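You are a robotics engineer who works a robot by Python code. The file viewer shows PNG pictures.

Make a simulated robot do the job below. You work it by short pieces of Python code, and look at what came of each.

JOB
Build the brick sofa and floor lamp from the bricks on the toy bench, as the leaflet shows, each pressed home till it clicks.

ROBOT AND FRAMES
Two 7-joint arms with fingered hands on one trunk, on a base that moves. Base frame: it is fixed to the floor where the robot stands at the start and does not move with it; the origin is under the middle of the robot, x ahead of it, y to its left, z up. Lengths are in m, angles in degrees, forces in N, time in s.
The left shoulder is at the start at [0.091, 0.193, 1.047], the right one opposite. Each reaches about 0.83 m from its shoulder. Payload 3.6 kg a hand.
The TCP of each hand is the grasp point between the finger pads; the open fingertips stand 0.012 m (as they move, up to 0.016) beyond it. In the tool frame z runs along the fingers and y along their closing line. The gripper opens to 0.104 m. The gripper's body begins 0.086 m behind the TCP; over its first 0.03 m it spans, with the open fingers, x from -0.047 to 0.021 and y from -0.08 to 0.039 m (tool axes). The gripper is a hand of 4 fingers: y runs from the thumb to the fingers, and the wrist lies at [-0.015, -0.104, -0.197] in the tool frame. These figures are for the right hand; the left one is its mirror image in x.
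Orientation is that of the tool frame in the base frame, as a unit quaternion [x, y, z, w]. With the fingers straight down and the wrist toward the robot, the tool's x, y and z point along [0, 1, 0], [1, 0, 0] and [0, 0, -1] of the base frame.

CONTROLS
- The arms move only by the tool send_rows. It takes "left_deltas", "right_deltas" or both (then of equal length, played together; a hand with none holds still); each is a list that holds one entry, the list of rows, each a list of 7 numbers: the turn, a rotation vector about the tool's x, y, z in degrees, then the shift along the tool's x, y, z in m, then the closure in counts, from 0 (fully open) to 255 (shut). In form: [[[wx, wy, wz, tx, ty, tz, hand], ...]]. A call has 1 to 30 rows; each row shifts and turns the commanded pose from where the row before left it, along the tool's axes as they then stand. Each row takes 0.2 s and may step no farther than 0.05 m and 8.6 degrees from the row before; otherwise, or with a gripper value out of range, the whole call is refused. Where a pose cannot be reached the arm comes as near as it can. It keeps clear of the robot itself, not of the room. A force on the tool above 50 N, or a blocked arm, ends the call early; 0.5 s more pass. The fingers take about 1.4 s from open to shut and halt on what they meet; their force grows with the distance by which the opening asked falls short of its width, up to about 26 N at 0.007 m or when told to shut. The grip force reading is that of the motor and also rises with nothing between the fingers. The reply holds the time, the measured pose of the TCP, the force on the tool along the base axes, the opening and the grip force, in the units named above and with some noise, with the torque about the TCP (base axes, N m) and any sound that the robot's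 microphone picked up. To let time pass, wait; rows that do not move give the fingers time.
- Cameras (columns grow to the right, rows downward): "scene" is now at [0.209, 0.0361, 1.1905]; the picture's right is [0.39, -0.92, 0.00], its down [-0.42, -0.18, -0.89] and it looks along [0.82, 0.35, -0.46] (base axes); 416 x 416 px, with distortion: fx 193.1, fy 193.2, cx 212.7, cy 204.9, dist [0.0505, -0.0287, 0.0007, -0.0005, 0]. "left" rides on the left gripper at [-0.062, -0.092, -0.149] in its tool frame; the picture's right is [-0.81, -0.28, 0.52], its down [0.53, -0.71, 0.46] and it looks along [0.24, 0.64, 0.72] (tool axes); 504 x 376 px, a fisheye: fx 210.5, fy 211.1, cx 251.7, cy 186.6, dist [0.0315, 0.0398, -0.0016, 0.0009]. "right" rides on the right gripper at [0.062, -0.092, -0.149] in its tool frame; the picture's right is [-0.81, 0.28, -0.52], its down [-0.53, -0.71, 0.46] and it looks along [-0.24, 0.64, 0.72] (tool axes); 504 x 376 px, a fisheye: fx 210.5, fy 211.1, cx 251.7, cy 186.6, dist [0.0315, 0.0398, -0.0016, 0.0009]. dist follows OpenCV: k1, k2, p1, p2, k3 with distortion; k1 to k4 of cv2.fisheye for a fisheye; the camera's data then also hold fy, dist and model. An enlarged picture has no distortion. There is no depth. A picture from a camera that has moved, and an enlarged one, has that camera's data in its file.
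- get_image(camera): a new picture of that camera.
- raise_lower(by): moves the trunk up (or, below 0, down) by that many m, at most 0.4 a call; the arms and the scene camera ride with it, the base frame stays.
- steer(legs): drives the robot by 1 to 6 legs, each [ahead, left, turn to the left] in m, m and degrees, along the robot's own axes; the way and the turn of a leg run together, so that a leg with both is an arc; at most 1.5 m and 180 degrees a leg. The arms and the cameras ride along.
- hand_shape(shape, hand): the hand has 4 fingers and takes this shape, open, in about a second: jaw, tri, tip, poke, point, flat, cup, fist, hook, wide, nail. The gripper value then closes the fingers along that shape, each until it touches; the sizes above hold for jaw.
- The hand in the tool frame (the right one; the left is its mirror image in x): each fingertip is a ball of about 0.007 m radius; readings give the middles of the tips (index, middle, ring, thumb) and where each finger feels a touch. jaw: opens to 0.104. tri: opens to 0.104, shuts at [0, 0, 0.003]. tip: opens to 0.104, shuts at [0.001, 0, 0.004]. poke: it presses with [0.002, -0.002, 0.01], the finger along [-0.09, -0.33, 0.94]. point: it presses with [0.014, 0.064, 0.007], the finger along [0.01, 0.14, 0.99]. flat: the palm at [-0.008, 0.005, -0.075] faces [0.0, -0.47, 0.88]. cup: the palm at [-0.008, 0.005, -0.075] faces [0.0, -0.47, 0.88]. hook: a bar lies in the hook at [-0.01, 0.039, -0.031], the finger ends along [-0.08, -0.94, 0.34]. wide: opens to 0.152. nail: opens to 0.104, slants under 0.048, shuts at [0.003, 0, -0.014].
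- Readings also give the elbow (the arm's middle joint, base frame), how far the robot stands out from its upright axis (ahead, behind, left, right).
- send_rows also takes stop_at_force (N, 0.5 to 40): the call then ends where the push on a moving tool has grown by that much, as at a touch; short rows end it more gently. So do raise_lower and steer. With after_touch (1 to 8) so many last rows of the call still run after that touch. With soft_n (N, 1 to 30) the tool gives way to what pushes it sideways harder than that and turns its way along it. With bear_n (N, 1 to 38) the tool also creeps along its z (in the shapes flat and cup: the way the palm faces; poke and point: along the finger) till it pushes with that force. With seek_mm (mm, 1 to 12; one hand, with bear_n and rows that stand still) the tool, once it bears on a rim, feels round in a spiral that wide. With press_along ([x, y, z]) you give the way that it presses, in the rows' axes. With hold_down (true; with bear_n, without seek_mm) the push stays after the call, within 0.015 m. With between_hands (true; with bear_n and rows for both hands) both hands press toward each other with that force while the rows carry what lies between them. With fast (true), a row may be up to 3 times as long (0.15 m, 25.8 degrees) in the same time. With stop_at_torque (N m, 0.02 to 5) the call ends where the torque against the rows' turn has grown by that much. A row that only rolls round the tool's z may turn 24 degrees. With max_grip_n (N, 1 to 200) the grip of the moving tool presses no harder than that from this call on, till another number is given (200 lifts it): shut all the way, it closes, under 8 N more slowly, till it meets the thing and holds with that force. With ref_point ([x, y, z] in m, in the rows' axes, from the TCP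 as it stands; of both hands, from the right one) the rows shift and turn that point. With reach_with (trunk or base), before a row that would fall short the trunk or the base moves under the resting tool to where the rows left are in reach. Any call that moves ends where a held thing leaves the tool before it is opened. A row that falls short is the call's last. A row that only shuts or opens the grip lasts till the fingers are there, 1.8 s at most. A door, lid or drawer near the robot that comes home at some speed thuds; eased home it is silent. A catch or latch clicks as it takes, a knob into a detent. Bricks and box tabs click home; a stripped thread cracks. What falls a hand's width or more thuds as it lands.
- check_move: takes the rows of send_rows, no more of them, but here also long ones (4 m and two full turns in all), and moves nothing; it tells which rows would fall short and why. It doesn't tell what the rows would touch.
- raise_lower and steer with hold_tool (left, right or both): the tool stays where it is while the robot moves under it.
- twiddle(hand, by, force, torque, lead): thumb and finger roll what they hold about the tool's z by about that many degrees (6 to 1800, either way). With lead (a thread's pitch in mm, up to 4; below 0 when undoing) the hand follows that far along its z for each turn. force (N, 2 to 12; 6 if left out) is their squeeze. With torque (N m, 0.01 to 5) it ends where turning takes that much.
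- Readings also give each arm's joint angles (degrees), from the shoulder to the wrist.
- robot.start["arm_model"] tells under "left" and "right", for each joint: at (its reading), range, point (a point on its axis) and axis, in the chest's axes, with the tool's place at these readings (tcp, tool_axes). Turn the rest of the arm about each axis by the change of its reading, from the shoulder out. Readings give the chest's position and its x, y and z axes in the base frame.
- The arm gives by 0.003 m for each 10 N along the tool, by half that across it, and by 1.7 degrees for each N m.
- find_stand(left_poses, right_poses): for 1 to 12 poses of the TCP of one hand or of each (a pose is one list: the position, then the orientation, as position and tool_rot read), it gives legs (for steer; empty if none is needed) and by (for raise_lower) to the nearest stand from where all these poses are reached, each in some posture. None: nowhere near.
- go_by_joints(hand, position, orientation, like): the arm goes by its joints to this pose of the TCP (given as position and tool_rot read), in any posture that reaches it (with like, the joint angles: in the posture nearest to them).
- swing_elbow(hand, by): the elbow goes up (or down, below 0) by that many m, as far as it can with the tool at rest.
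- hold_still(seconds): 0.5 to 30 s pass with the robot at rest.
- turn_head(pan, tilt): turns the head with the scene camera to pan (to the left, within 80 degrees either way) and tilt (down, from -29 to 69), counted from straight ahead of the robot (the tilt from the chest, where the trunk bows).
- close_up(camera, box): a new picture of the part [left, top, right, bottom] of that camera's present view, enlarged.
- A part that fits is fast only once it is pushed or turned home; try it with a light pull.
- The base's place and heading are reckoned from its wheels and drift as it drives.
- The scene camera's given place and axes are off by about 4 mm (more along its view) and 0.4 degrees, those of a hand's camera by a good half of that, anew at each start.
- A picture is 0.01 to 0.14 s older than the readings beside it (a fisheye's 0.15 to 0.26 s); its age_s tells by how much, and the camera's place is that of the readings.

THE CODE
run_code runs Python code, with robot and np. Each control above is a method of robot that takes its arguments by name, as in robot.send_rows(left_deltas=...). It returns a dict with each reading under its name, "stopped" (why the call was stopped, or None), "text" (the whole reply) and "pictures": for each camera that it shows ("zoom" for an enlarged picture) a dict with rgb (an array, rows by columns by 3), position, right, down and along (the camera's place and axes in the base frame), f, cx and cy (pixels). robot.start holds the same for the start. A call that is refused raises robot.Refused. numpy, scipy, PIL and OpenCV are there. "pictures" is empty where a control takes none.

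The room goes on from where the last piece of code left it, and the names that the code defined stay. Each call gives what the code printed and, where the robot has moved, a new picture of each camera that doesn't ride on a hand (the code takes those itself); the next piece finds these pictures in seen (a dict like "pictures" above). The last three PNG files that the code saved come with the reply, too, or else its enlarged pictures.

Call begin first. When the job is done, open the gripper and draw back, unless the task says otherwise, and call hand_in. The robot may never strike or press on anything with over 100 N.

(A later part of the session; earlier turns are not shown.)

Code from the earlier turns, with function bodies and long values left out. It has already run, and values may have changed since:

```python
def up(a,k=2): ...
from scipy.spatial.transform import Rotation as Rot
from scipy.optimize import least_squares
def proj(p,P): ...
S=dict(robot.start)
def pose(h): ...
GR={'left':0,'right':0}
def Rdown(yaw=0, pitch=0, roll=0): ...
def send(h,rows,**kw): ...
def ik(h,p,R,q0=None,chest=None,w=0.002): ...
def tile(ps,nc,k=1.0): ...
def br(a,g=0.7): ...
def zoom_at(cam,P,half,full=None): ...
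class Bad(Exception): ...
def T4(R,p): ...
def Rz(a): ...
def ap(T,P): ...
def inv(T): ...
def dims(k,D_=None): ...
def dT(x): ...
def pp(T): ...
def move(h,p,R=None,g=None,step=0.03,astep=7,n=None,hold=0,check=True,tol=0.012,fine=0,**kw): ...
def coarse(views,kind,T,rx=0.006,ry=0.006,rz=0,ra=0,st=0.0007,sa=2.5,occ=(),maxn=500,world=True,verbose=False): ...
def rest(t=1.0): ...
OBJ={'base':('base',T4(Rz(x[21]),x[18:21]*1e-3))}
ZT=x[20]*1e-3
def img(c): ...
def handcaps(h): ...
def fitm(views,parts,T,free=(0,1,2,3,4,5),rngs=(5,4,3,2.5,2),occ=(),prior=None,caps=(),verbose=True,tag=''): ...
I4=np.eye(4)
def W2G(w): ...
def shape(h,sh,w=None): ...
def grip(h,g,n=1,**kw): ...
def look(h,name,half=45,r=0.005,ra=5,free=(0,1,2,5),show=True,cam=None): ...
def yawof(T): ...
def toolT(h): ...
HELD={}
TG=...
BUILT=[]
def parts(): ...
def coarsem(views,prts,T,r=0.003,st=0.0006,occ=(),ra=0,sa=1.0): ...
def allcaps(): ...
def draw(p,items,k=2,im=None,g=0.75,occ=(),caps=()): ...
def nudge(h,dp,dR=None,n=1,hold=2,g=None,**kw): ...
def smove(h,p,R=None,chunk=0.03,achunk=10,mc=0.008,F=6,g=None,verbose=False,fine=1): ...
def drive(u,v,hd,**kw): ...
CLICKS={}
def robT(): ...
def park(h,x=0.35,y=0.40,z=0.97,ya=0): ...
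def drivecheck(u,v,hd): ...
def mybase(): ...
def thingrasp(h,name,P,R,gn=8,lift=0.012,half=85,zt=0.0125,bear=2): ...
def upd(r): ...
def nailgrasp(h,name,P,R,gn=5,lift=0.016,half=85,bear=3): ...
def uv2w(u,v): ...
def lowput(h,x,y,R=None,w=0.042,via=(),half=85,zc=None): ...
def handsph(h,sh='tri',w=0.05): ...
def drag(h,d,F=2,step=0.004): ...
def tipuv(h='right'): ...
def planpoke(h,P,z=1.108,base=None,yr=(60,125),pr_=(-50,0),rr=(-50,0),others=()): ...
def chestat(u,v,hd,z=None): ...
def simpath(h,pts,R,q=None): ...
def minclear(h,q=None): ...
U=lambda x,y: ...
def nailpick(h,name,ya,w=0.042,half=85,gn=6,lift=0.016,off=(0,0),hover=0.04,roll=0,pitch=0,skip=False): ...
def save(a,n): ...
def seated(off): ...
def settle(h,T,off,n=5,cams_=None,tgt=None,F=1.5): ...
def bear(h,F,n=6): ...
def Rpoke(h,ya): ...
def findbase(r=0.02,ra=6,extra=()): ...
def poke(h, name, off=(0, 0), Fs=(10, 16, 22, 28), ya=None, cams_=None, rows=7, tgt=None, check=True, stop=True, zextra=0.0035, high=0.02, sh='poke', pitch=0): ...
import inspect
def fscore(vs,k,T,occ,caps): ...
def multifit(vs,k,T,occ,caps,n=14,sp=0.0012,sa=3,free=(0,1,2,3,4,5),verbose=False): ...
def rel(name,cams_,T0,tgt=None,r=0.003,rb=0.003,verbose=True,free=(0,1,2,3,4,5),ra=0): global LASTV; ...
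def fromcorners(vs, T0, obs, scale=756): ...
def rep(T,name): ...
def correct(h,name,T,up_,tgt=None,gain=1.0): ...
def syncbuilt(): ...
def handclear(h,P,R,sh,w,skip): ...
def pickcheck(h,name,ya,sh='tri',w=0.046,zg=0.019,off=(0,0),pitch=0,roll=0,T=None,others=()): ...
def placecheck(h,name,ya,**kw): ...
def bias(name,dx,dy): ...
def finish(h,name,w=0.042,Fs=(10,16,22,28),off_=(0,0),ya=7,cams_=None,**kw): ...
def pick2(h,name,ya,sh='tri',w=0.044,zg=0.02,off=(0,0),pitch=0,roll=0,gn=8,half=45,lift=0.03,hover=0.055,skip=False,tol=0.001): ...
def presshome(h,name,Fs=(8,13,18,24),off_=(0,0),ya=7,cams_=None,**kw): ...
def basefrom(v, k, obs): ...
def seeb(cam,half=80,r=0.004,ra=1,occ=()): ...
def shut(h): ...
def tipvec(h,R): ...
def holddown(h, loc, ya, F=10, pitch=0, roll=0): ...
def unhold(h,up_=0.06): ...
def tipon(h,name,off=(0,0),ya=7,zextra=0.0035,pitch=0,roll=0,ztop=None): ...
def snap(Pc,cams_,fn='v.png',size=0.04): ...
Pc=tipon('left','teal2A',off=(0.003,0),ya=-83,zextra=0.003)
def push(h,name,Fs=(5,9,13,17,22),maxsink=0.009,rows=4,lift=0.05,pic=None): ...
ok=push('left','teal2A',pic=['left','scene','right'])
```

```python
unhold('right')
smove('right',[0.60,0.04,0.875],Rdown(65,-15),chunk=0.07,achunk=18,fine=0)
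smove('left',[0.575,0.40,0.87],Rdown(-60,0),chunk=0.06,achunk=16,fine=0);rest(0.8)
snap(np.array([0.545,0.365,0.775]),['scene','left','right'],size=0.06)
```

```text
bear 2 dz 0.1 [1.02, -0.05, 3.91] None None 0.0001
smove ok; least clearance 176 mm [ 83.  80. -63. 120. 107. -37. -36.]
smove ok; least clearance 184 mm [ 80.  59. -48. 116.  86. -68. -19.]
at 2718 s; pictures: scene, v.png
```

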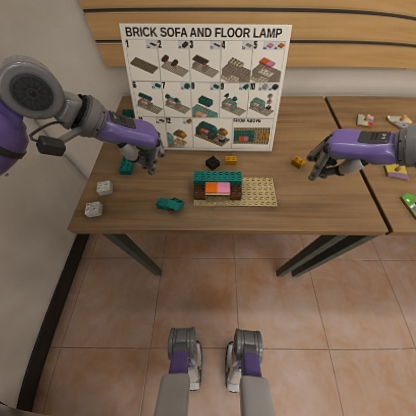

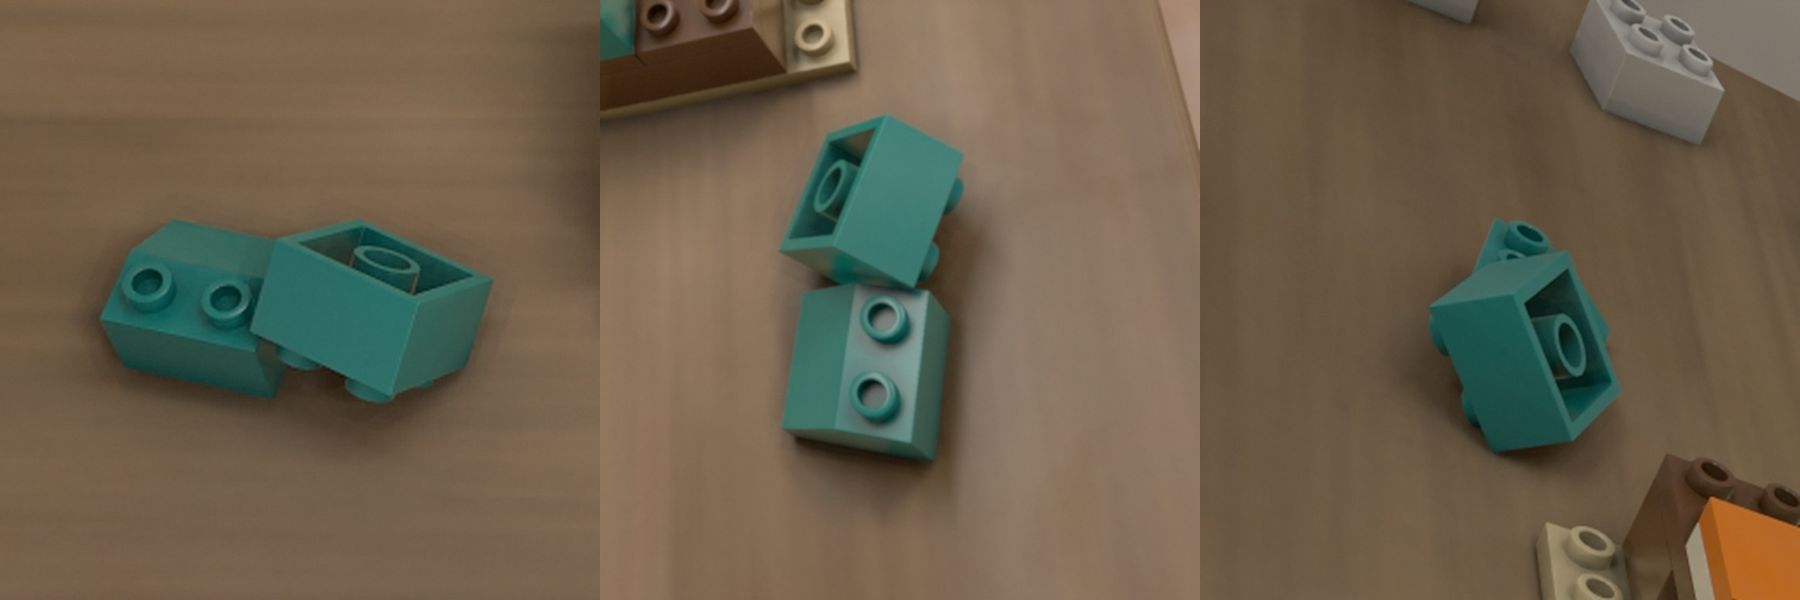

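```python
Pc=np.array([0.545,0.365,0.775]);VS=[]
for cam in ['scene','left','right']:
    full=img(cam);d=np.linalg.norm(full['position']-Pc);VS.append(zoom_at(cam,Pc,float(np.clip(full['f']*0.06/d,16,70)),full))
def fitcorners(vs,k,obs,scale=600,P0=(0.545,0.35,0.775)):
    a,b,h=dims(k);best=None;rg=np.random.default_rng(0)
    for t in range(20):
        R0=Rot.random(random_state=t).as_matrix()
        def mk(x): return T4(R0,P0)@dT(np.r_[x[:3]*1e-3,x[3:]])
        def f(x):
            T=mk(x);r=[]
            for j,c,px in obs:
                kk=scale/vs[j]['rgb'].shape[0];u=proj(vs[j],ap(T,[c[0]*a,c[1]*b,c[2]*h]));r+=list((u+.5)*kk-.5-np.array(px))
            return np.array(r)
        s=least_squares(f,np.zeros(6))
        if best is None or s.cost<best[0]: best=(s.cost,mk(s.x),s.fun)
    print('res',best[2].round(0));return best[1]
res=[]
for sg in(1,-1):
    A,B,C,Dd=(1,sg),(-1,sg),(-1,-sg),(1,-sg)
    obs=[(0,A+(0,),(277,240)),(0,B+(0,),(361,220)),(0,C+(0,),(492,280)),(0,Dd+(0,),(418,297)),(0,A+(1,),(251,331)),(0,Dd+(1,),(391,396)),(0,C+(1,),(470,363)),
     (1,A+(0,),(235,247)),(1,B+(0,),(180,249)),(1,C+(0,),(227,133)),(1,Dd+(0,),(285,115)),(1,A+(1,),(315,289)),(1,Dd+(1,),(363,152)),
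     (2,Dd+(0,),(314,302)),(2,Dd+(1,),(230,305)),(2,C+(0,),(372,440)),(2,C+(1,),(297,450)),(2,A+(0,),(366,252)),(2,B+(0,),(420,392))]
    T=fitcorners(VS,'b22',obs);res.append(T);print(T.round(3))
```

```text
res [ 0. -2. -1. -2.  4. -5.  2.  2.  1. -2.  3. -5. -0. -1. -2.  2. -2.  5. -2.  1. -1.  0. -2. -1. -1.  1. -4. -8. -4.  2. -2.  2. -7.  3. -3. -1. -3.  0.]
[[-0.649  0.316 -0.692  0.552]
 [ 0.228  0.949  0.22   0.347]
 [ 0.726 -0.015 -0.687  0.784]
 [ 0.     0.     0.     1.   ]]
res [ -9.  24.  30. -59.   9.  -7. -38.  75.  15. -28.  -9.  18.  37. -51.  11.  37. -29. -81.  -2.  -9.  30. 114. -12. -47.   8.  36. -43.  93. -16.  33.  -1.
  -5.  19. -71. -17.  32.  29. -72.]
[[-0.568 -0.271 -0.777  0.552]
 [ 0.706 -0.645 -0.292  0.349]
 [-0.422 -0.715  0.558  0.78 ]
 [ 0.     0.     0.     1.   ]]
at 2722 s; pictures: 3455_zoom.png, 3457_zoom.png, 3459_zoom.png
```

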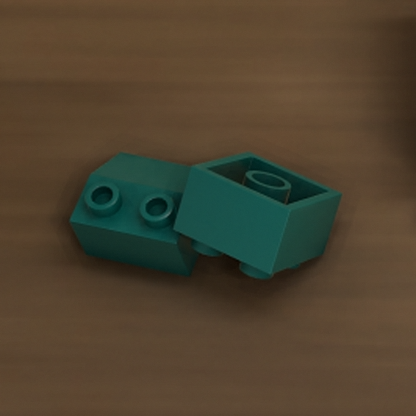

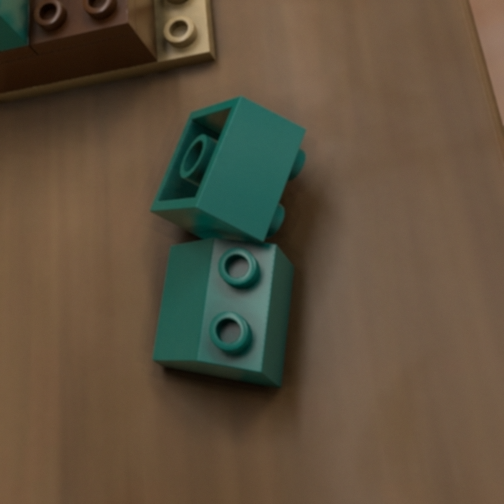

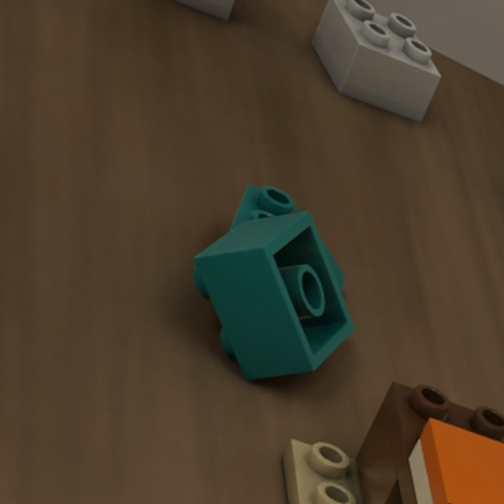

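```python
T=res[0];T=fitm(VS,[('b22',I4)],T,occ=[OBJ['tslopeA']],caps=allcaps(),rngs=(5,4,3,2.5));OBJ['teal2A']=('b22',T);print(T.round(3))
k,Ts=OBJ['tslopeA'];Ts=coarse(VS[:2],k,Ts,0.005,0.005,0,7.5,occ=[OBJ['teal2A']],verbose=True);Ts=fitm(VS[:2],[(k,I4)],Ts,free=(0,1,2,5),occ=[OBJ['teal2A']]);OBJ['tslopeA']=(k,Ts);print(pp(Ts))
save(tile([draw(v,[OBJ['teal2A'],OBJ['tslopeA']],600/v['rgb'].shape[0]) for v in VS],3),'v.png')
for o in(0,0.003,0.005): pickcheck('left','tslopeA',-6,zg=0.0145,w=0.044,off=(0,o))
pickcheck('left','tslopeA',-6,zg=0.0145,w=0.044,off=(0,0.003),sh='tip')
```

```text
   n [58, 53, 74] med 0.48 inl 0.70 dx [-0.09  0.37 -0.05  1.3   0.09 -0.2 ]
[[-0.649  0.298 -0.7    0.552]
 [ 0.224  0.954  0.199  0.348]
 [ 0.727 -0.028 -0.686  0.784]
 [ 0.     0.     0.     1.   ]]
coarse 0.80 0.0 [ 0.   2.1 -0. ]
   n [135, 170] med 0.59 inl 0.73 dx [ 0.02  0.05 -0.31 -0.03]
p [548.4 383.5 759.7] yaw -6.10 tilt [0. 0.]
tslopeA left yaw -6 [(8.2, 'teal2A', 25), (48.3, 'tealA', 21), (49.0, 'bplateB', 21)] ({'board': (157.0, 32), 'wedge': (151.0, 32), 'wall': (449.0, 32), 'table': (2.0, 36)}, np.float64(0.0), array([ 54.,  49., -44., 132.,  25., -79.,  48.]))
tslopeA left yaw -6 [(10.9, 'teal2A', 25), (51.3, 'tealA', 21), (51.9, 'bplateB', 21)] ({'board': (156.0, 32), 'wedge': (150.0, 32), 'wall': (449.0, 32), 'table': (2.0, 36)}, np.float64(0.0), array([ 54.,  50., -44., 132.,  26., -78.,  47.]))
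tslopeA left yaw -6 [(12.7, 'teal2A', 25), (53.2, 'tealA', 21), (53.9, 'bplateB', 21)] ({'board': (156.0, 32), 'wedge': (150.0, 32), 'wall': (448.0, 32), 'table': (2.0, 36)}, np.float64(0.0), array([ 54.,  50., -43., 132.,  26., -78.,  47.]))
tslopeA left yaw -6 [(15.3, 'teal2A', 18), (57.6, 'tealA', 21), (58.2, 'bplateB', 21)] ({'board': (156.0, 32), 'wedge': (150.0, 32), 'wall': (449.0, 32), 'table': (2.0, 36)}, np.float64(0.0), array([ 54.,  50., -44., 132.,  26., -78.,  47.]))
at 2722 s; pictures: v.png
```

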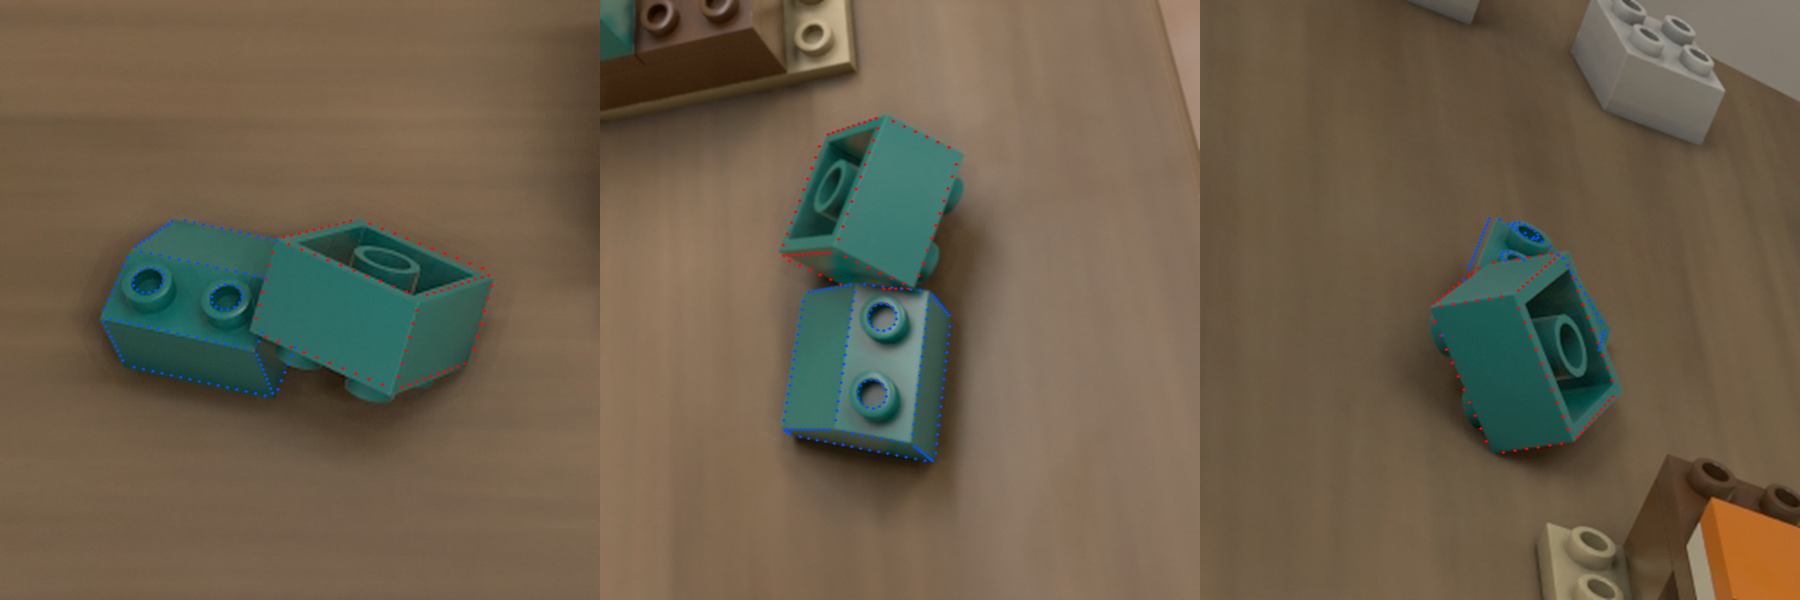

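```python
shape('left','tri',0.046)
Ts=OBJ['tslopeA'][1];Ts[2,3]=ZT;R=Rdown(yawof(Ts),6);P=ap(Ts,[0,0.002,0.016])
smove('left',P+[0,0.005,0.05],R,chunk=0.05,achunk=15,fine=0);smove('left',P+[0,0,0.03],R,F=3)
r=move('left',P,R,step=0.003,stop_at_force=2.5);print(r['stopped'],((pose('left')[0]-P)*1e3).round(1))
if r['stopped']: nudge('left',[0,0,0.001])
grip('left',255,max_grip_n=3);rest(0.8);print(S['left_grip_width'],S['left_grasp_force'],S.get('left_touch'),S['left_mean force'])
snap(P,['scene','left','right'],size=0.06)
```

```text
smove ok; least clearance 162 mm [ 74.  54. -52. 133.  43. -86.  53.]
smove ok; least clearance 139 mm [ 72.  53. -54. 132.  39. -83.  53.]
None [-1.2  1.5 -0. ]
0.0244 2.7 [[-0.0092, 0.0123, 0.0086], [0.009, 0.0137, 0.0087], None, [-0.0003, -0.0175, 0.0034]] [-0.92, 0.35, 2.46]
at 2747 s; pictures: scene, v.png
```

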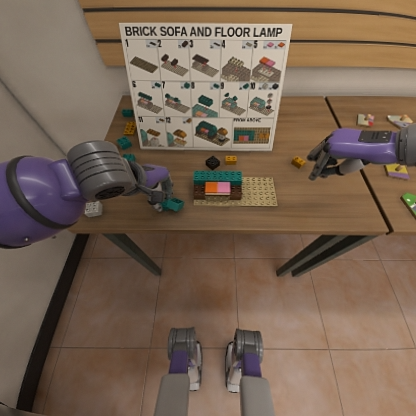

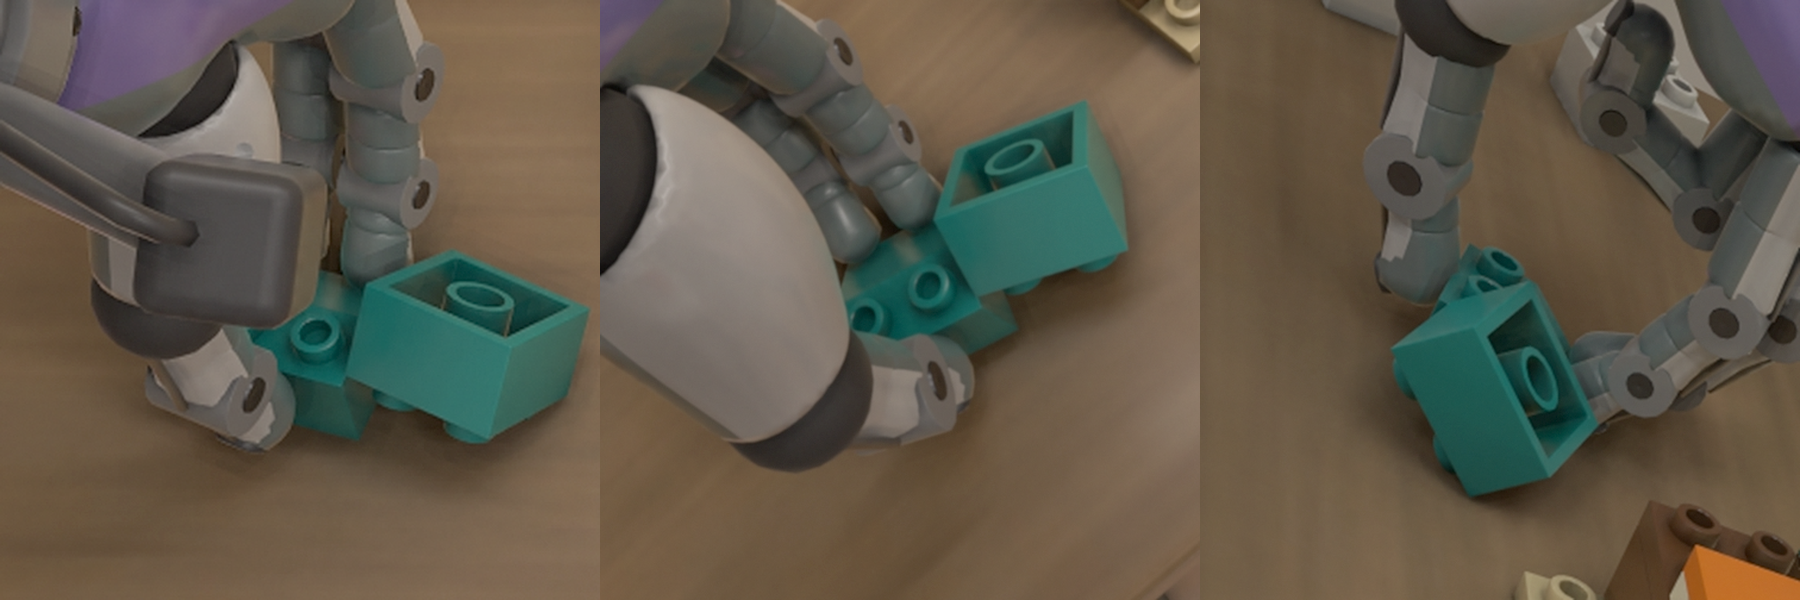

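```python
r=nudge('left',[0.004,0.016,0],n=8,hold=0,stop_at_force=5);print(r['stopped'],S.get('left_touch'))
r=nudge('left',[0.046,0.044,0],n=16,hold=0,stop_at_force=5);rest(0.5);print(r['stopped'],S.get('left_touch'),S['left_mean force'])
grip('left',W2G(0.048));rest(0.5);nudge('left',[0,0,0.05],n=8,hold=0);rest(0.8)
OBJ['tslopeA']=('slope',T4(np.eye(3),[0.05,0.06,0])@Ts);look('left','tslopeA',50,r=0.008,ra=10)
snap(np.array([0.56,0.38,0.775]),['scene','left','right'],size=0.08)
```

```text
None [[-0.0089, 0.0115, 0.0076], [0.0097, 0.0146, 0.0099], None, [-0.0011, -0.0163, 0.0027]]
None [[-0.0075, 0.0107, 0.0078], [0.0093, 0.0155, 0.0088], None, [-0.0009, -0.0184, 0.0023]] [-2.07, -1.28, 2.83]
coarse 0.74 -7.5 [-4.  -2.4 -0. ]
  tslopeA n [155] med 0.20 inl 0.95 dx [0.43 0.37 0.13 0.01]
tslopeA p [594.7 441.8 760.1] yaw -13.59 tilt [0. 0.]
at 2766 s; pictures: scene, look.png, v.png
```

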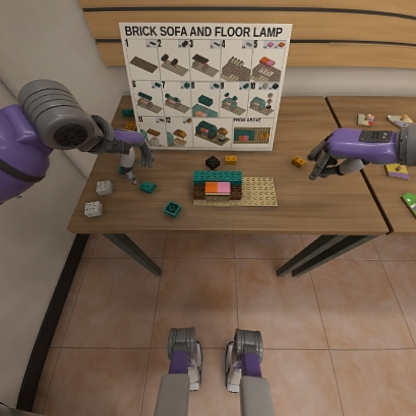

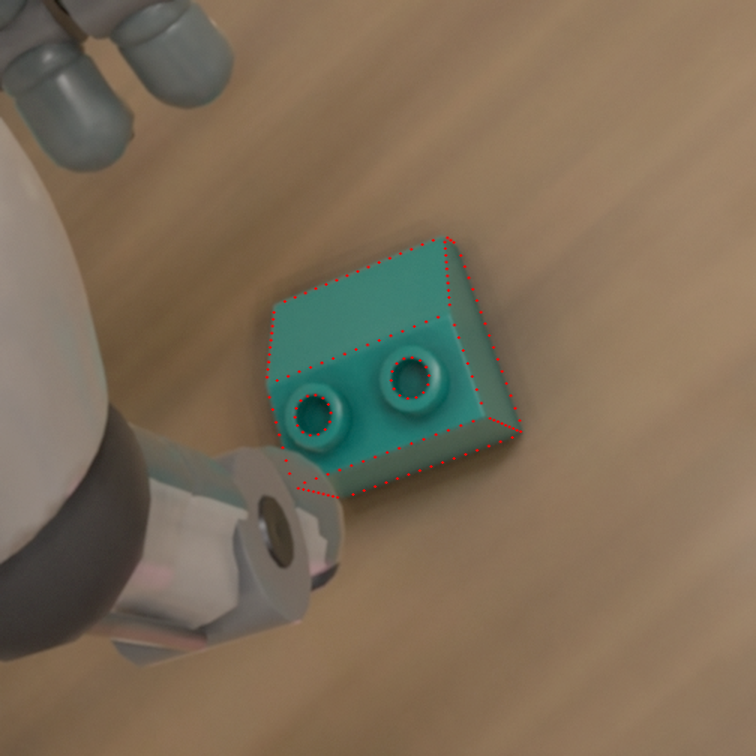

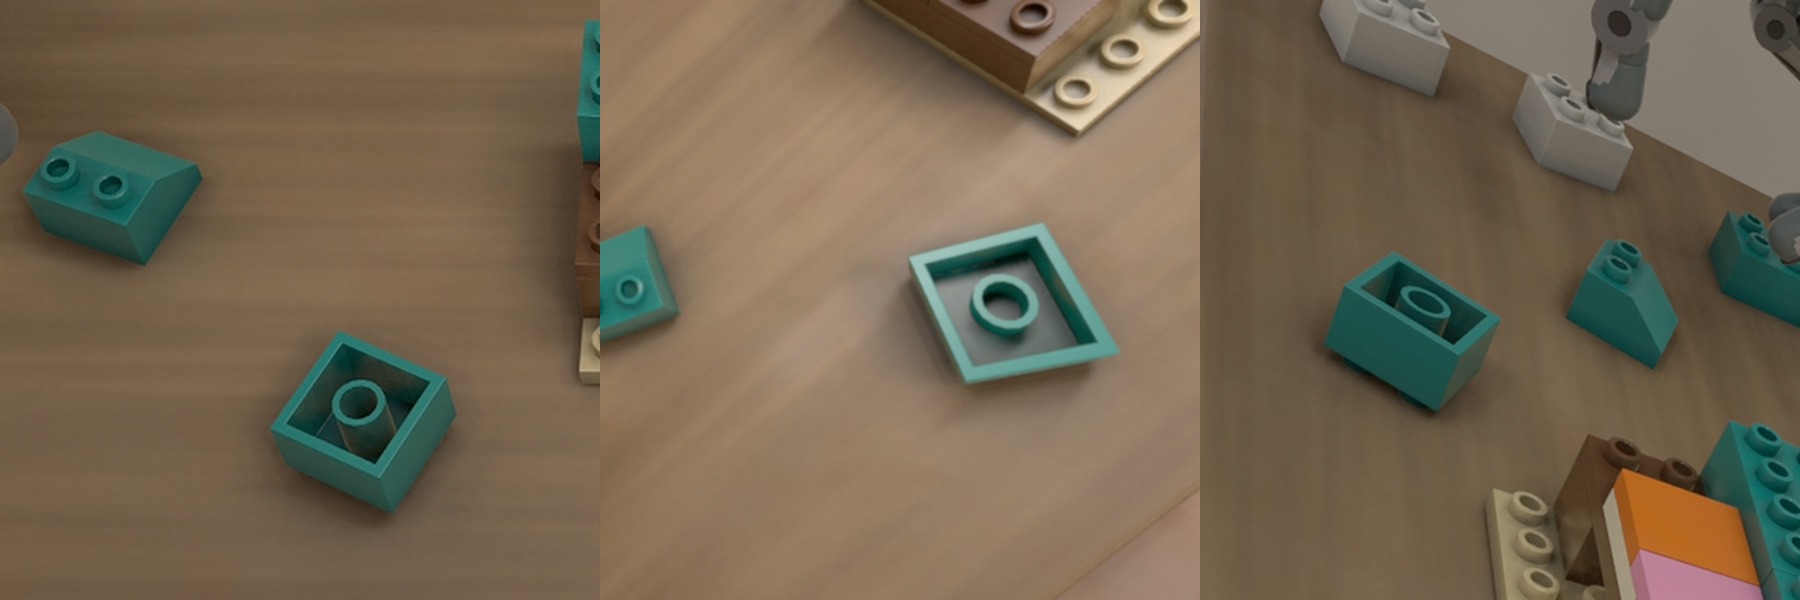

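```python
Pc=np.array([0.56,0.38,0.775]);VS=[]
for cam in ['scene','left','right']:
    full=img(cam);d=np.linalg.norm(full['position']-Pc);VS.append(zoom_at(cam,Pc,float(np.clip(full['f']*0.08/d,16,70)),full))
best=None
for sg in(1,-1):
    obs=[(0,(1,sg,0),(340,333)),(0,(-1,sg,0),(447,377)),(0,(-1,-sg,0),(380,476)),(0,(1,-sg,0),(272,429)),(0,(-1,-sg,1),(390,512)),(0,(-1,sg,1),(456,414))]
    T=fitcorners(VS,'b22',obs);print(T.round(3))
    if T[2,2]<-0.9: best=T
T=best;T=T4(Rz(np.degrees(np.arctan2(T[1,0],T[0,0])))@np.diag([1,-1,-1.]),T[:3,3])
T=fitm(VS[:1],[('b22',I4)],T,free=(0,1,2,5),prior=[0,0,0.5,0,0,0]);print(T.round(4),yawof(T));OBJ['teal2A']=('b22',T)
save(tile([draw(v,[OBJ['teal2A']],600/v['rgb'].shape[0]) for v in VS],3),'v.png')
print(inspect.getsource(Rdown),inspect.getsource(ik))
shape('left','tip',0.046)
def feas(h,P,R,q=None):
    q,e1,e2=ik(h,P,R,q);return q.round(),round(e1*1e3,1),round(e2,1),minclear(h,q)
C=ap(T,[0,0,0.0094]);ya0=yawof(T)
for dy in(0,90,180,270):
    ya=(ya0+dy+180)%360-180
    if -140<ya<70:
        for ro in(-45,45): print('pick',round(ya),ro,feas('left',C+[0,0,0.004],Rdown(ya,0,ro)))
for ya in(-30,-60,-90):
    for ro in(-45,45): print('stage',ya,ro,feas('left',np.array([0.64,0.385,0.779]),Rdown(ya,0,ro)))
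```

```text
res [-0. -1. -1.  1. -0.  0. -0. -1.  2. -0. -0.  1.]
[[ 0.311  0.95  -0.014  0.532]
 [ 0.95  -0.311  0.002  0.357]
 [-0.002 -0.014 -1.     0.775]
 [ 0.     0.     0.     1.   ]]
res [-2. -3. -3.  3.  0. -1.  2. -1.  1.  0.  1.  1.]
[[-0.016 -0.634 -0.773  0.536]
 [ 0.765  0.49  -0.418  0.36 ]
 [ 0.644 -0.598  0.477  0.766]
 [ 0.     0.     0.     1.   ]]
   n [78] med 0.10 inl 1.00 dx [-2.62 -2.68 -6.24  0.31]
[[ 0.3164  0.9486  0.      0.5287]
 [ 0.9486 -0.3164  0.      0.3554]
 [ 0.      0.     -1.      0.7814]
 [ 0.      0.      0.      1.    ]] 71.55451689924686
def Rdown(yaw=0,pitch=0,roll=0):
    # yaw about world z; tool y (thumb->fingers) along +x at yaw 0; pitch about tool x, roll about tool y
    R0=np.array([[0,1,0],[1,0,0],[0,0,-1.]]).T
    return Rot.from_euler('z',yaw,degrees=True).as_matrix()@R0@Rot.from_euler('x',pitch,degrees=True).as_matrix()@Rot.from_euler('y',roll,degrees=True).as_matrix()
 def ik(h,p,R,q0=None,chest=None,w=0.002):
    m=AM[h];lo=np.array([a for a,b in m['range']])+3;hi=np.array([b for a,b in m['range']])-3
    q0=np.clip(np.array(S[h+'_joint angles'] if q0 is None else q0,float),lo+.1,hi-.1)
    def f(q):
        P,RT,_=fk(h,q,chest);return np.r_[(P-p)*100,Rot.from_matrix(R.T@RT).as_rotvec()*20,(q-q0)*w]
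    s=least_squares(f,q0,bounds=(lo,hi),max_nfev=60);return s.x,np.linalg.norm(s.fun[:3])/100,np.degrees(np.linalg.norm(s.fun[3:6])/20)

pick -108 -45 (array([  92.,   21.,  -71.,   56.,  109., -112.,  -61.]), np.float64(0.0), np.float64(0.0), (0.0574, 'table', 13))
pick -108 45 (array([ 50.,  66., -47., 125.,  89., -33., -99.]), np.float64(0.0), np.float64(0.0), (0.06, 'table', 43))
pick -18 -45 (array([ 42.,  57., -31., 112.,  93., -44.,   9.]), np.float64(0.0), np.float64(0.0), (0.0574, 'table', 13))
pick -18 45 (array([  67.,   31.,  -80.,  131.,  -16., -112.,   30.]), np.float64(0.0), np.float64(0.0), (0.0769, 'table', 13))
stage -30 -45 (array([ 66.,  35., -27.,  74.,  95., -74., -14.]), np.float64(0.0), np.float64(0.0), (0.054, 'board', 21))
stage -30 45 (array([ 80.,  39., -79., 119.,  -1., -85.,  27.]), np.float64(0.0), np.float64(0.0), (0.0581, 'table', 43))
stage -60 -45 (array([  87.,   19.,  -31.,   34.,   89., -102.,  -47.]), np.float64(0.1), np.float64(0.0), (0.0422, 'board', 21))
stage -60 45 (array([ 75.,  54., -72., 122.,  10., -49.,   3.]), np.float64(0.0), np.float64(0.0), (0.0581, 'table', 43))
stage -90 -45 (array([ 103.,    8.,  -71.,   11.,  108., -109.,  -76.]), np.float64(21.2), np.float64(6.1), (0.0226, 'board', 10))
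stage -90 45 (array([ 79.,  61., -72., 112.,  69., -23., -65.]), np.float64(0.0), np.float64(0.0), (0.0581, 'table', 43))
at 2776 s; pictures: scene, v.png
```

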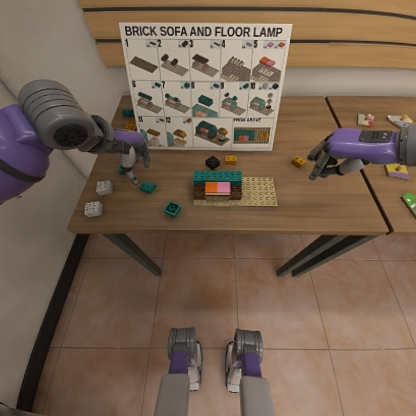

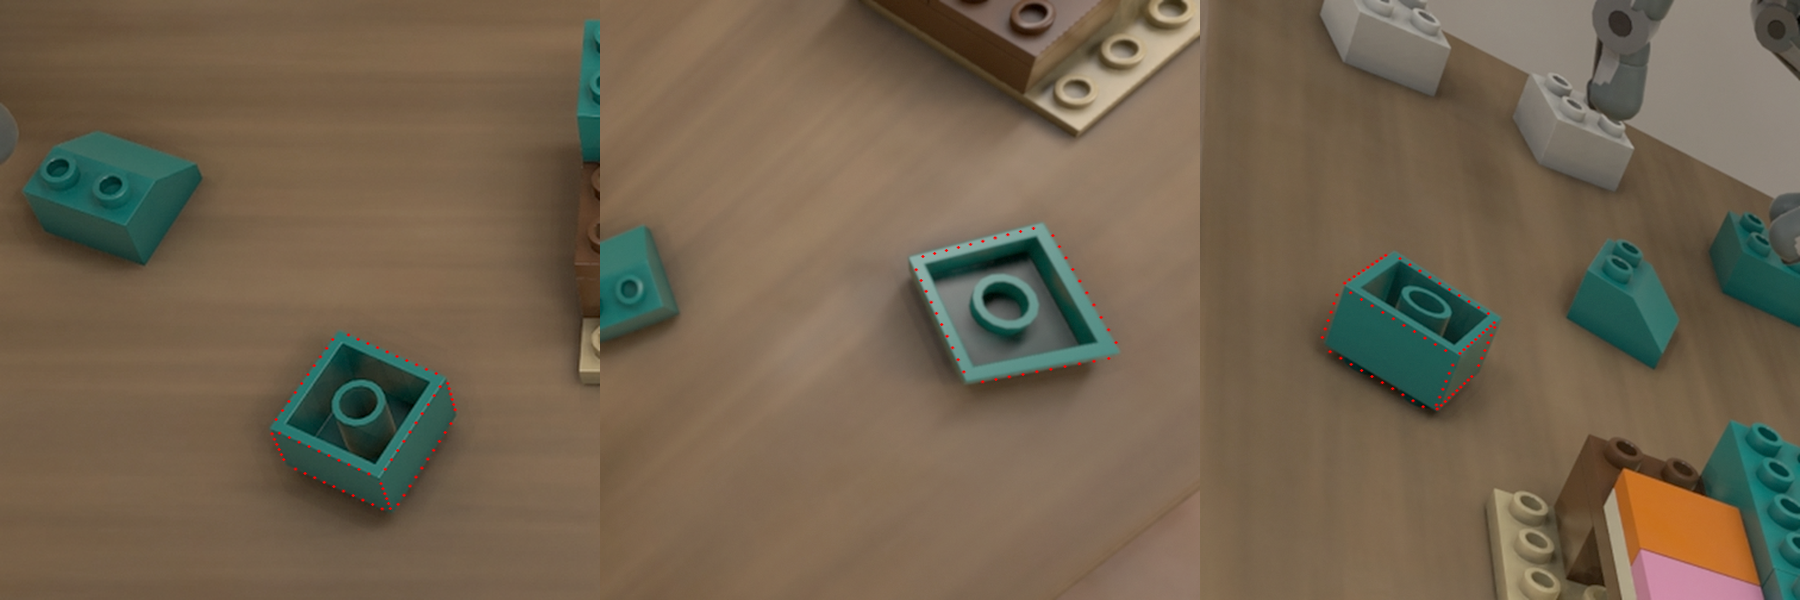

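```python
OBJ['teal2A'][1][2,3]=ZT+0.0229
def gpick(h,name,R,loc,w=0.046,gn=9,sh='tip',high=0.05,lift=0.03,half=45,cam=None):
    k,T=OBJ[name];shape(h,sh,w);P=ap(T,loc)-R@np.array([0,0,0.0035]);print(handclear(h,P,R,sh,w,[name]),simpath(h,[P+[0,0,high],P],R))
    p0=pose(h)[0];zt=max(p0[2],P[2]+high)
    if zt>p0[2]+0.002: move(h,[p0[0],p0[1],zt],step=0.008)
    smove(h,[P[0],P[1],zt],R,chunk=0.05,achunk=12,fine=0);smove(h,P+[0,0,0.03],R,F=3);rest(0.8)
    vs=[zoom_at(h,ap(T,[0,0,0.01]),half)];Tn=coarse(vs,k,T,0.004,0.004,0.003,0,st=0.0008,verbose=True);Tn=fitm(vs,[(k,I4)],Tn,free=(0,1,2),caps=handcaps(h),prior=[0.3,0.3,0.3,0,0,0]);print('moved',((Tn[:3,3]-T[:3,3])*1e3).round(1))
    save(draw(vs[0],[(k,Tn)],1.5),'look.png')
    d=Tn[:3,3]-T[:3,3];d[2]=0
    if np.linalg.norm(d)<0.005: T=T4(np.eye(3),d)@T;P=P+d;OBJ[name]=(k,T)
    r=move(h,P,R,step=0.003,stop_at_force=2.5);print(r['stopped'],((pose(h)[0]-P)*1e3).round(1))
    if r['stopped']: raise Bad('touched')
    HELD[h]=(name,inv(toolT(h))@T)
    r=grip(h,255,max_grip_n=gn);rest(0.5);print('width',S[h+'_grip_width'],'force',S[h+'_grasp_force'],S.get(h+'_touch'),S[h+'_mean force'])
    r=nudge(h,[0,0,lift],n=6,hold=0);rest(0.8);print('lifted: width',S[h+'_grip_width'],S.get(h+'_touch'))
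    snap(pose(h)[0],[h,'scene'])
gpick('left','teal2A',Rdown(yawof(OBJ['teal2A'][1])-90,0,-45),[0,0,0.0094])
```

```text
[(9.4, 'tslopeA', 10), (29.8, 'base', 25), (30.4, 'brownA', 25)] ({'board': (166.0, 32), 'wedge': (156.0, 40), 'wall': (459.0, 21), 'table': (6.0, 29)}, np.float64(0.0), array([ 43.,  58., -32., 112.,  94., -43.,   8.]))
smove ok; least clearance 108 mm [ 54.  67. -42. 118.  98. -38.  15.]
smove ok; least clearance 87 mm [ 53.  65. -42. 116.  98. -37.  11.]
coarse 0.28 -0.0 [0.8 3.2 3.2]
   n [18] med 0.05 inl 0.94 dx [-0.04 -0.73 -0.43]
moved [ 2.6 -0.1 -2.8]
None [ 0.4 -0.4  1.8]
width 0.0296 force 9.0 [[0.0001, 0.0147, 0.0023], None, None, [0.0002, -0.0174, 0.0023]] [-0.35, -0.07, 0.07]
lifted: width 0.0296 [[0.0003, 0.0156, 0.0036], None, None, [-0.0008, -0.0167, 0.0037]]
at 2802 s; pictures: scene, look.png, v.png
```

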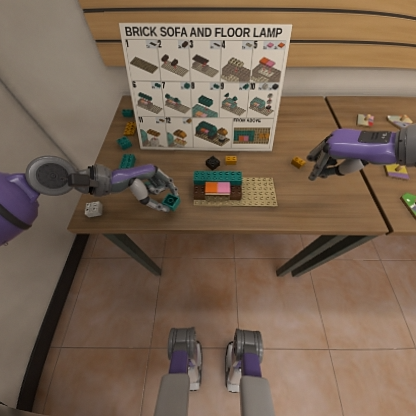

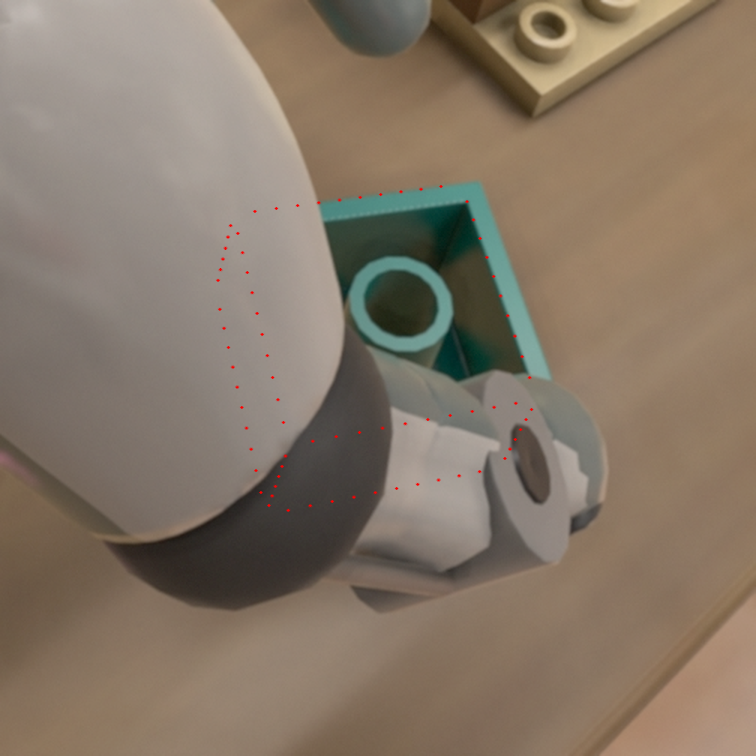

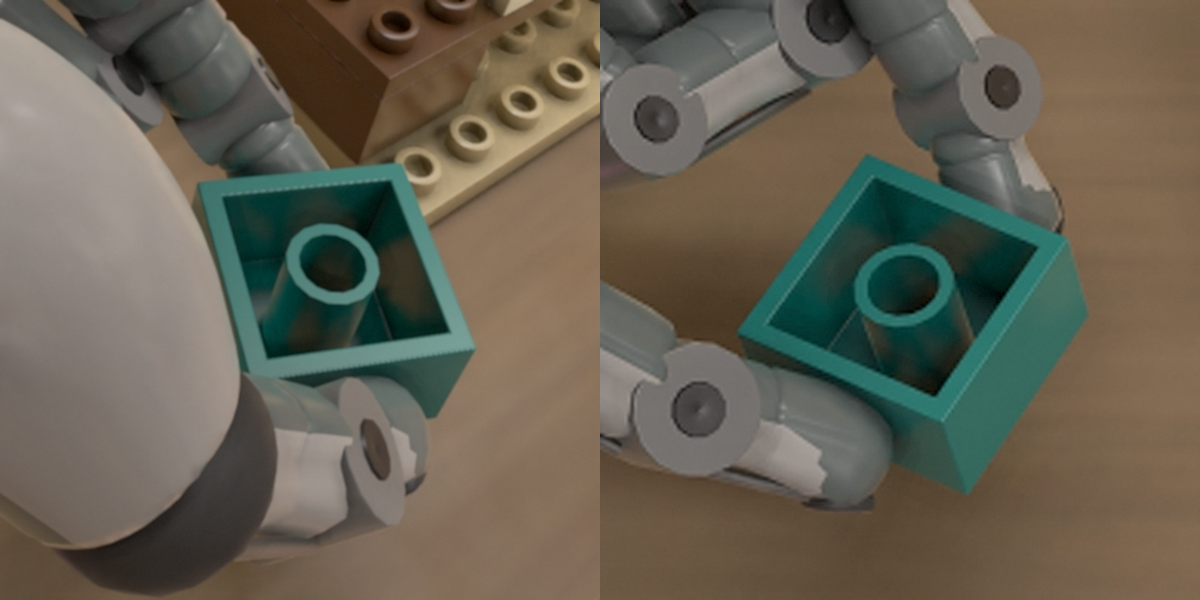

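```python
for xy in((0.65,0.39),(0.66,0.395),(0.665,0.41)):
  for ya in(-25,-40):
    print(xy,ya,[ (handclear('left',np.array([*xy,0.778]),Rdown(ya,0,ro),'tip',0.046,['teal2A'])[0],simpath('left',[np.array([*xy,z]) for z in(0.83,0.778)],Rdown(ya,0,ro))[0]['board'][0]) for ro in(45,-45)])
```

```text
(0.65, 0.39) -25 [((8.7, 'tealA', 6), 71.0), ((6.2, 'tslopeA', 16), 48.0)]
(0.65, 0.39) -40 [((7.1, 'tealA', 6), 78.0), ((10.3, 'tslopeA', 16), 39.0)]
(0.66, 0.395) -25 [((12.3, 'tealA', 5), 62.0), ((13.5, 'tslopeA', 16), 39.0)]
(0.66, 0.395) -40 [((11.9, 'tslopeA', 16), 68.0), ((18.8, 'tslopeA', 16), 30.0)]
(0.665, 0.41) -25 [((11.5, 'tslopeA', 16), 56.0), ((14.8, 'tslopeA', 16), 33.0)]
(0.665, 0.41) -40 [((10.5, 'tslopeA', 15), 61.0), ((20.1, 'tslopeA', 16), 24.0)]
at 2802 s; pictures: none, as the robot has not moved
```

```python
p0,R0=pose('left')
smove('left',[p0[0]+0.02,p0[1]+0.01,0.85],R0,fine=0)
smove('left',[0.63,0.40,0.85],Rdown(-30,0,0),chunk=0.03,achunk=10,fine=0)
R=Rdown(-32,0,45)
smove('left',[0.662,0.398,0.83],R,chunk=0.03,achunk=10,fine=0)
smove('left',[0.662,0.398,0.795],R,F=3);rest(0.8)
T=toolT('left')@HELD['left'][1];print(T.round(3),S.get('left_touch'))
vs=[zoom_at(c,ap(T,[0,0,0.01]),hf) for c,hf in(('left',45),('scene',18))]
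save(tile([draw(v,[('b22',T)],600/v['rgb'].shape[0]) for v in vs],2),'v.png')
```

```text
smove ok; least clearance 110 mm [ 60.  65. -41. 114. 100. -44.  15.]
smove ok; least clearance 122 mm [ 82.  54. -53. 115.  61. -66.  17.]
smove ok; least clearance 86 mm [ 84.  41. -72. 120.   7. -84.  19.]
smove ok; least clearance 67 mm [ 80.  41. -73. 117.   2. -80.  21.]
[[ 0.003  0.845  0.534  0.659]
 [ 0.005 -0.534  0.845  0.395]
 [ 1.     0.    -0.006  0.792]
 [ 0.     0.     0.     1.   ]] [[0.0003, 0.0151, 0.0032], None, None, [0.0003, -0.0167, 0.0013]]
at 2835 s; pictures: scene, v.png
```

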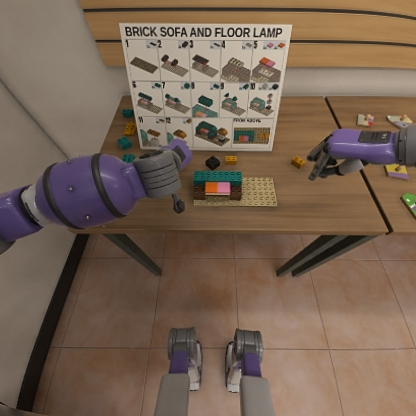

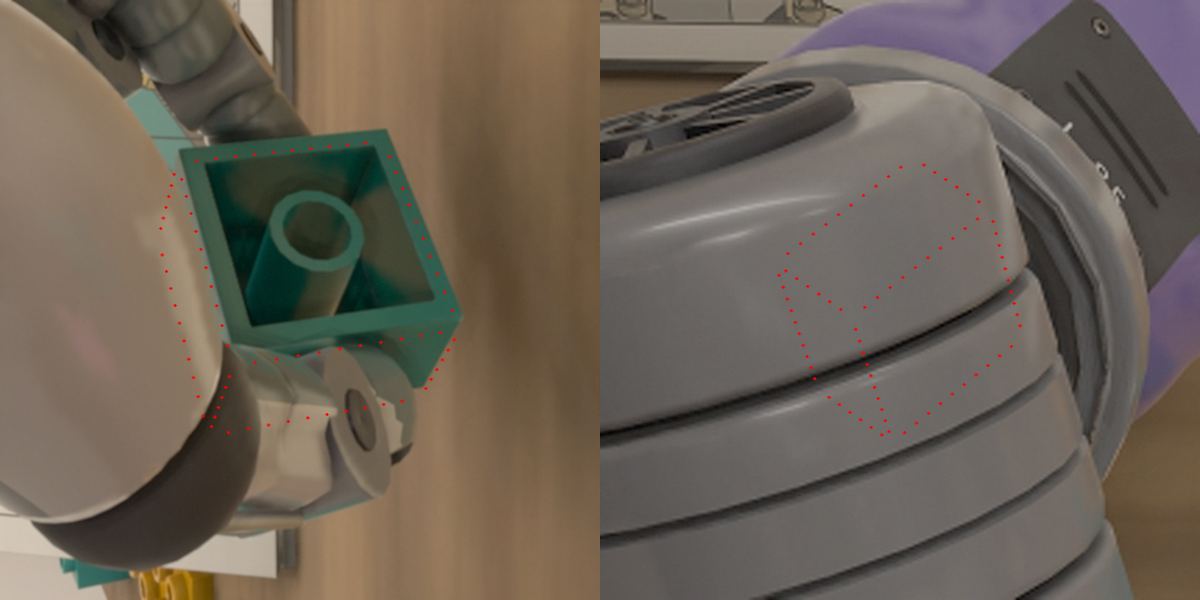

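```python
r=nudge('left',[0,0,-0.024],n=18,hold=0,stop_at_force=2);print(r['stopped'],pose('left')[0],S.get('left_touch'))
assert r['stopped']
T=toolT('left')@HELD['left'][1];print(T.round(3))
grip('left',W2G(0.046));rest(0.5);HELD.pop('left')
nudge('left',[0,0,0.055],n=9,hold=0)
smove('left',[0.64,0.41,0.845],Rdown(-32,0,0),chunk=0.03,achunk=10,fine=0)
smove('left',[0.655,0.40,0.83],Rdown(-32,0,-45),chunk=0.03,achunk=10,fine=0);rest(0.8)
zd=T[:3,2].copy();zd[2]=0;zd/=np.linalg.norm(zd);xd=np.array([0,0,1.]);T=T4(np.c_[xd,np.cross(zd,xd),zd],[T[0,3],T[1,3],ZT+0.0157])
vs=[zoom_at(c,ap(T,[0,0,0.01]),hf) for c,hf in(('left',45),('scene',18),('right',25))]
T=coarse(vs[:2],'b22',T,0.001,0.005,0.005,0,verbose=True);T=fitm(vs[:2],[('b22',I4)],T,caps=allcaps());OBJ['teal2A']=('b22',T);print(T.round(3))
save(tile([draw(v,[('b22',T)],600/v['rgb'].shape[0]) for v in vs],3),'v.png')
```

```text
stopped in row 17 (left hand): the force on the tool changed by as much as was asked; the commanded pose now lies on the row's line, as far along as the tool got [0.6621 0.399  0.7771] [[0.0001, 0.0152, 0.0029], None, None, [0.0002, -0.0167, 0.0015]]
[[ 0.003  0.845  0.534  0.659]
 [ 0.005 -0.534  0.845  0.395]
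 [ 1.     0.    -0.006  0.775]
 [ 0.     0.     0.     1.   ]]
smove ok; least clearance 85 mm [ 82.  53. -52. 111.  63. -65.  11.]
smove ok; least clearance 62 mm [ 78.  41. -41.  71. 108. -72. -14.]
coarse 0.40 -0.0 [-0.7 -0.7 -2.1]
   n [8, 77] med 0.15 inl 0.99 dx [ 0.32 -0.14 -0.23 -0.43  0.64 -0.04]
[[-0.007  0.841  0.54   0.657]
 [-0.009 -0.54   0.841  0.393]
 [ 1.     0.001  0.011  0.775]
 [ 0.     0.     0.     1.   ]]
at 2870 s; pictures: scene, v.png
```

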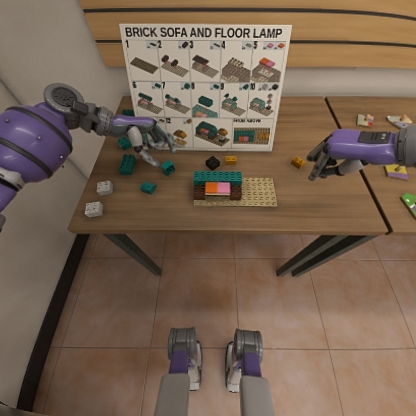

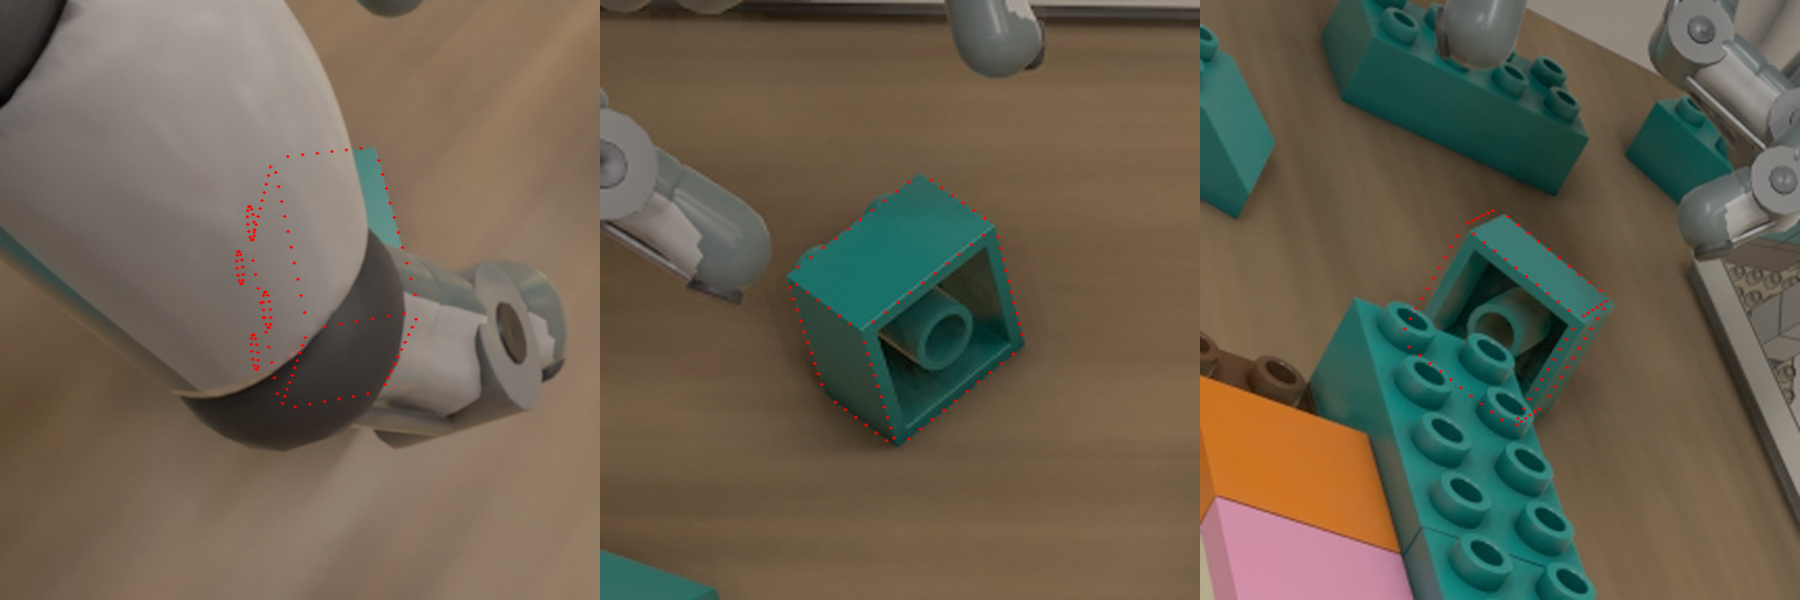

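```python
T=OBJ['teal2A'][1];R=Rdown(-32.7,0,-45);P=ap(T,[0,0,0.012])-R@np.array([0,0,0.0035]);P[2]=ZT+0.0157+0.0025
print(handclear('left',P,R,'tip',0.046,['teal2A']))
smove('left',P+[0,0,0.02],R,F=3)
r=move('left',P,R,step=0.003,stop_at_force=2.5);rest(0.5);print(r['stopped'],((pose('left')[0]-P)*1e3).round(1));assert not r['stopped']
e=P-pose('left')[0]
if np.linalg.norm(e)>0.0015: nudge('left',e*0.7);print(((pose('left')[0]-P)*1e3).round(1))
HELD['left']=('teal2A',inv(toolT('left'))@T)
grip('left',255,max_grip_n=9);rest(0.5);print(S['left_grip_width'],S.get('left_touch'))
nudge('left',[0,0,0.03],n=6,hold=0);rest(0.8);print(S['left_grip_width'],S.get('left_touch'))
snap(pose('left')[0],['left','scene','right'])
```

```text
[(18.1, 'tslopeA', 16), (28.4, 'tealB', 8), (66.7, 'teal2B', 7)]
smove ok; least clearance 39 mm [ 79.  38. -44.  63. 109. -73. -21.]
None [ 0.5  0.1 -1.7]
[-1.4 -0.2 -0.1]
0.0286 [[-0.001, 0.0161, 0.0036], None, None, [-0.0009, -0.016, 0.0033]]
0.0282 [[-0.0005, 0.0159, 0.004], None, None, [-0.0009, -0.0161, 0.0032]]
at 2889 s; pictures: scene, v.png
```

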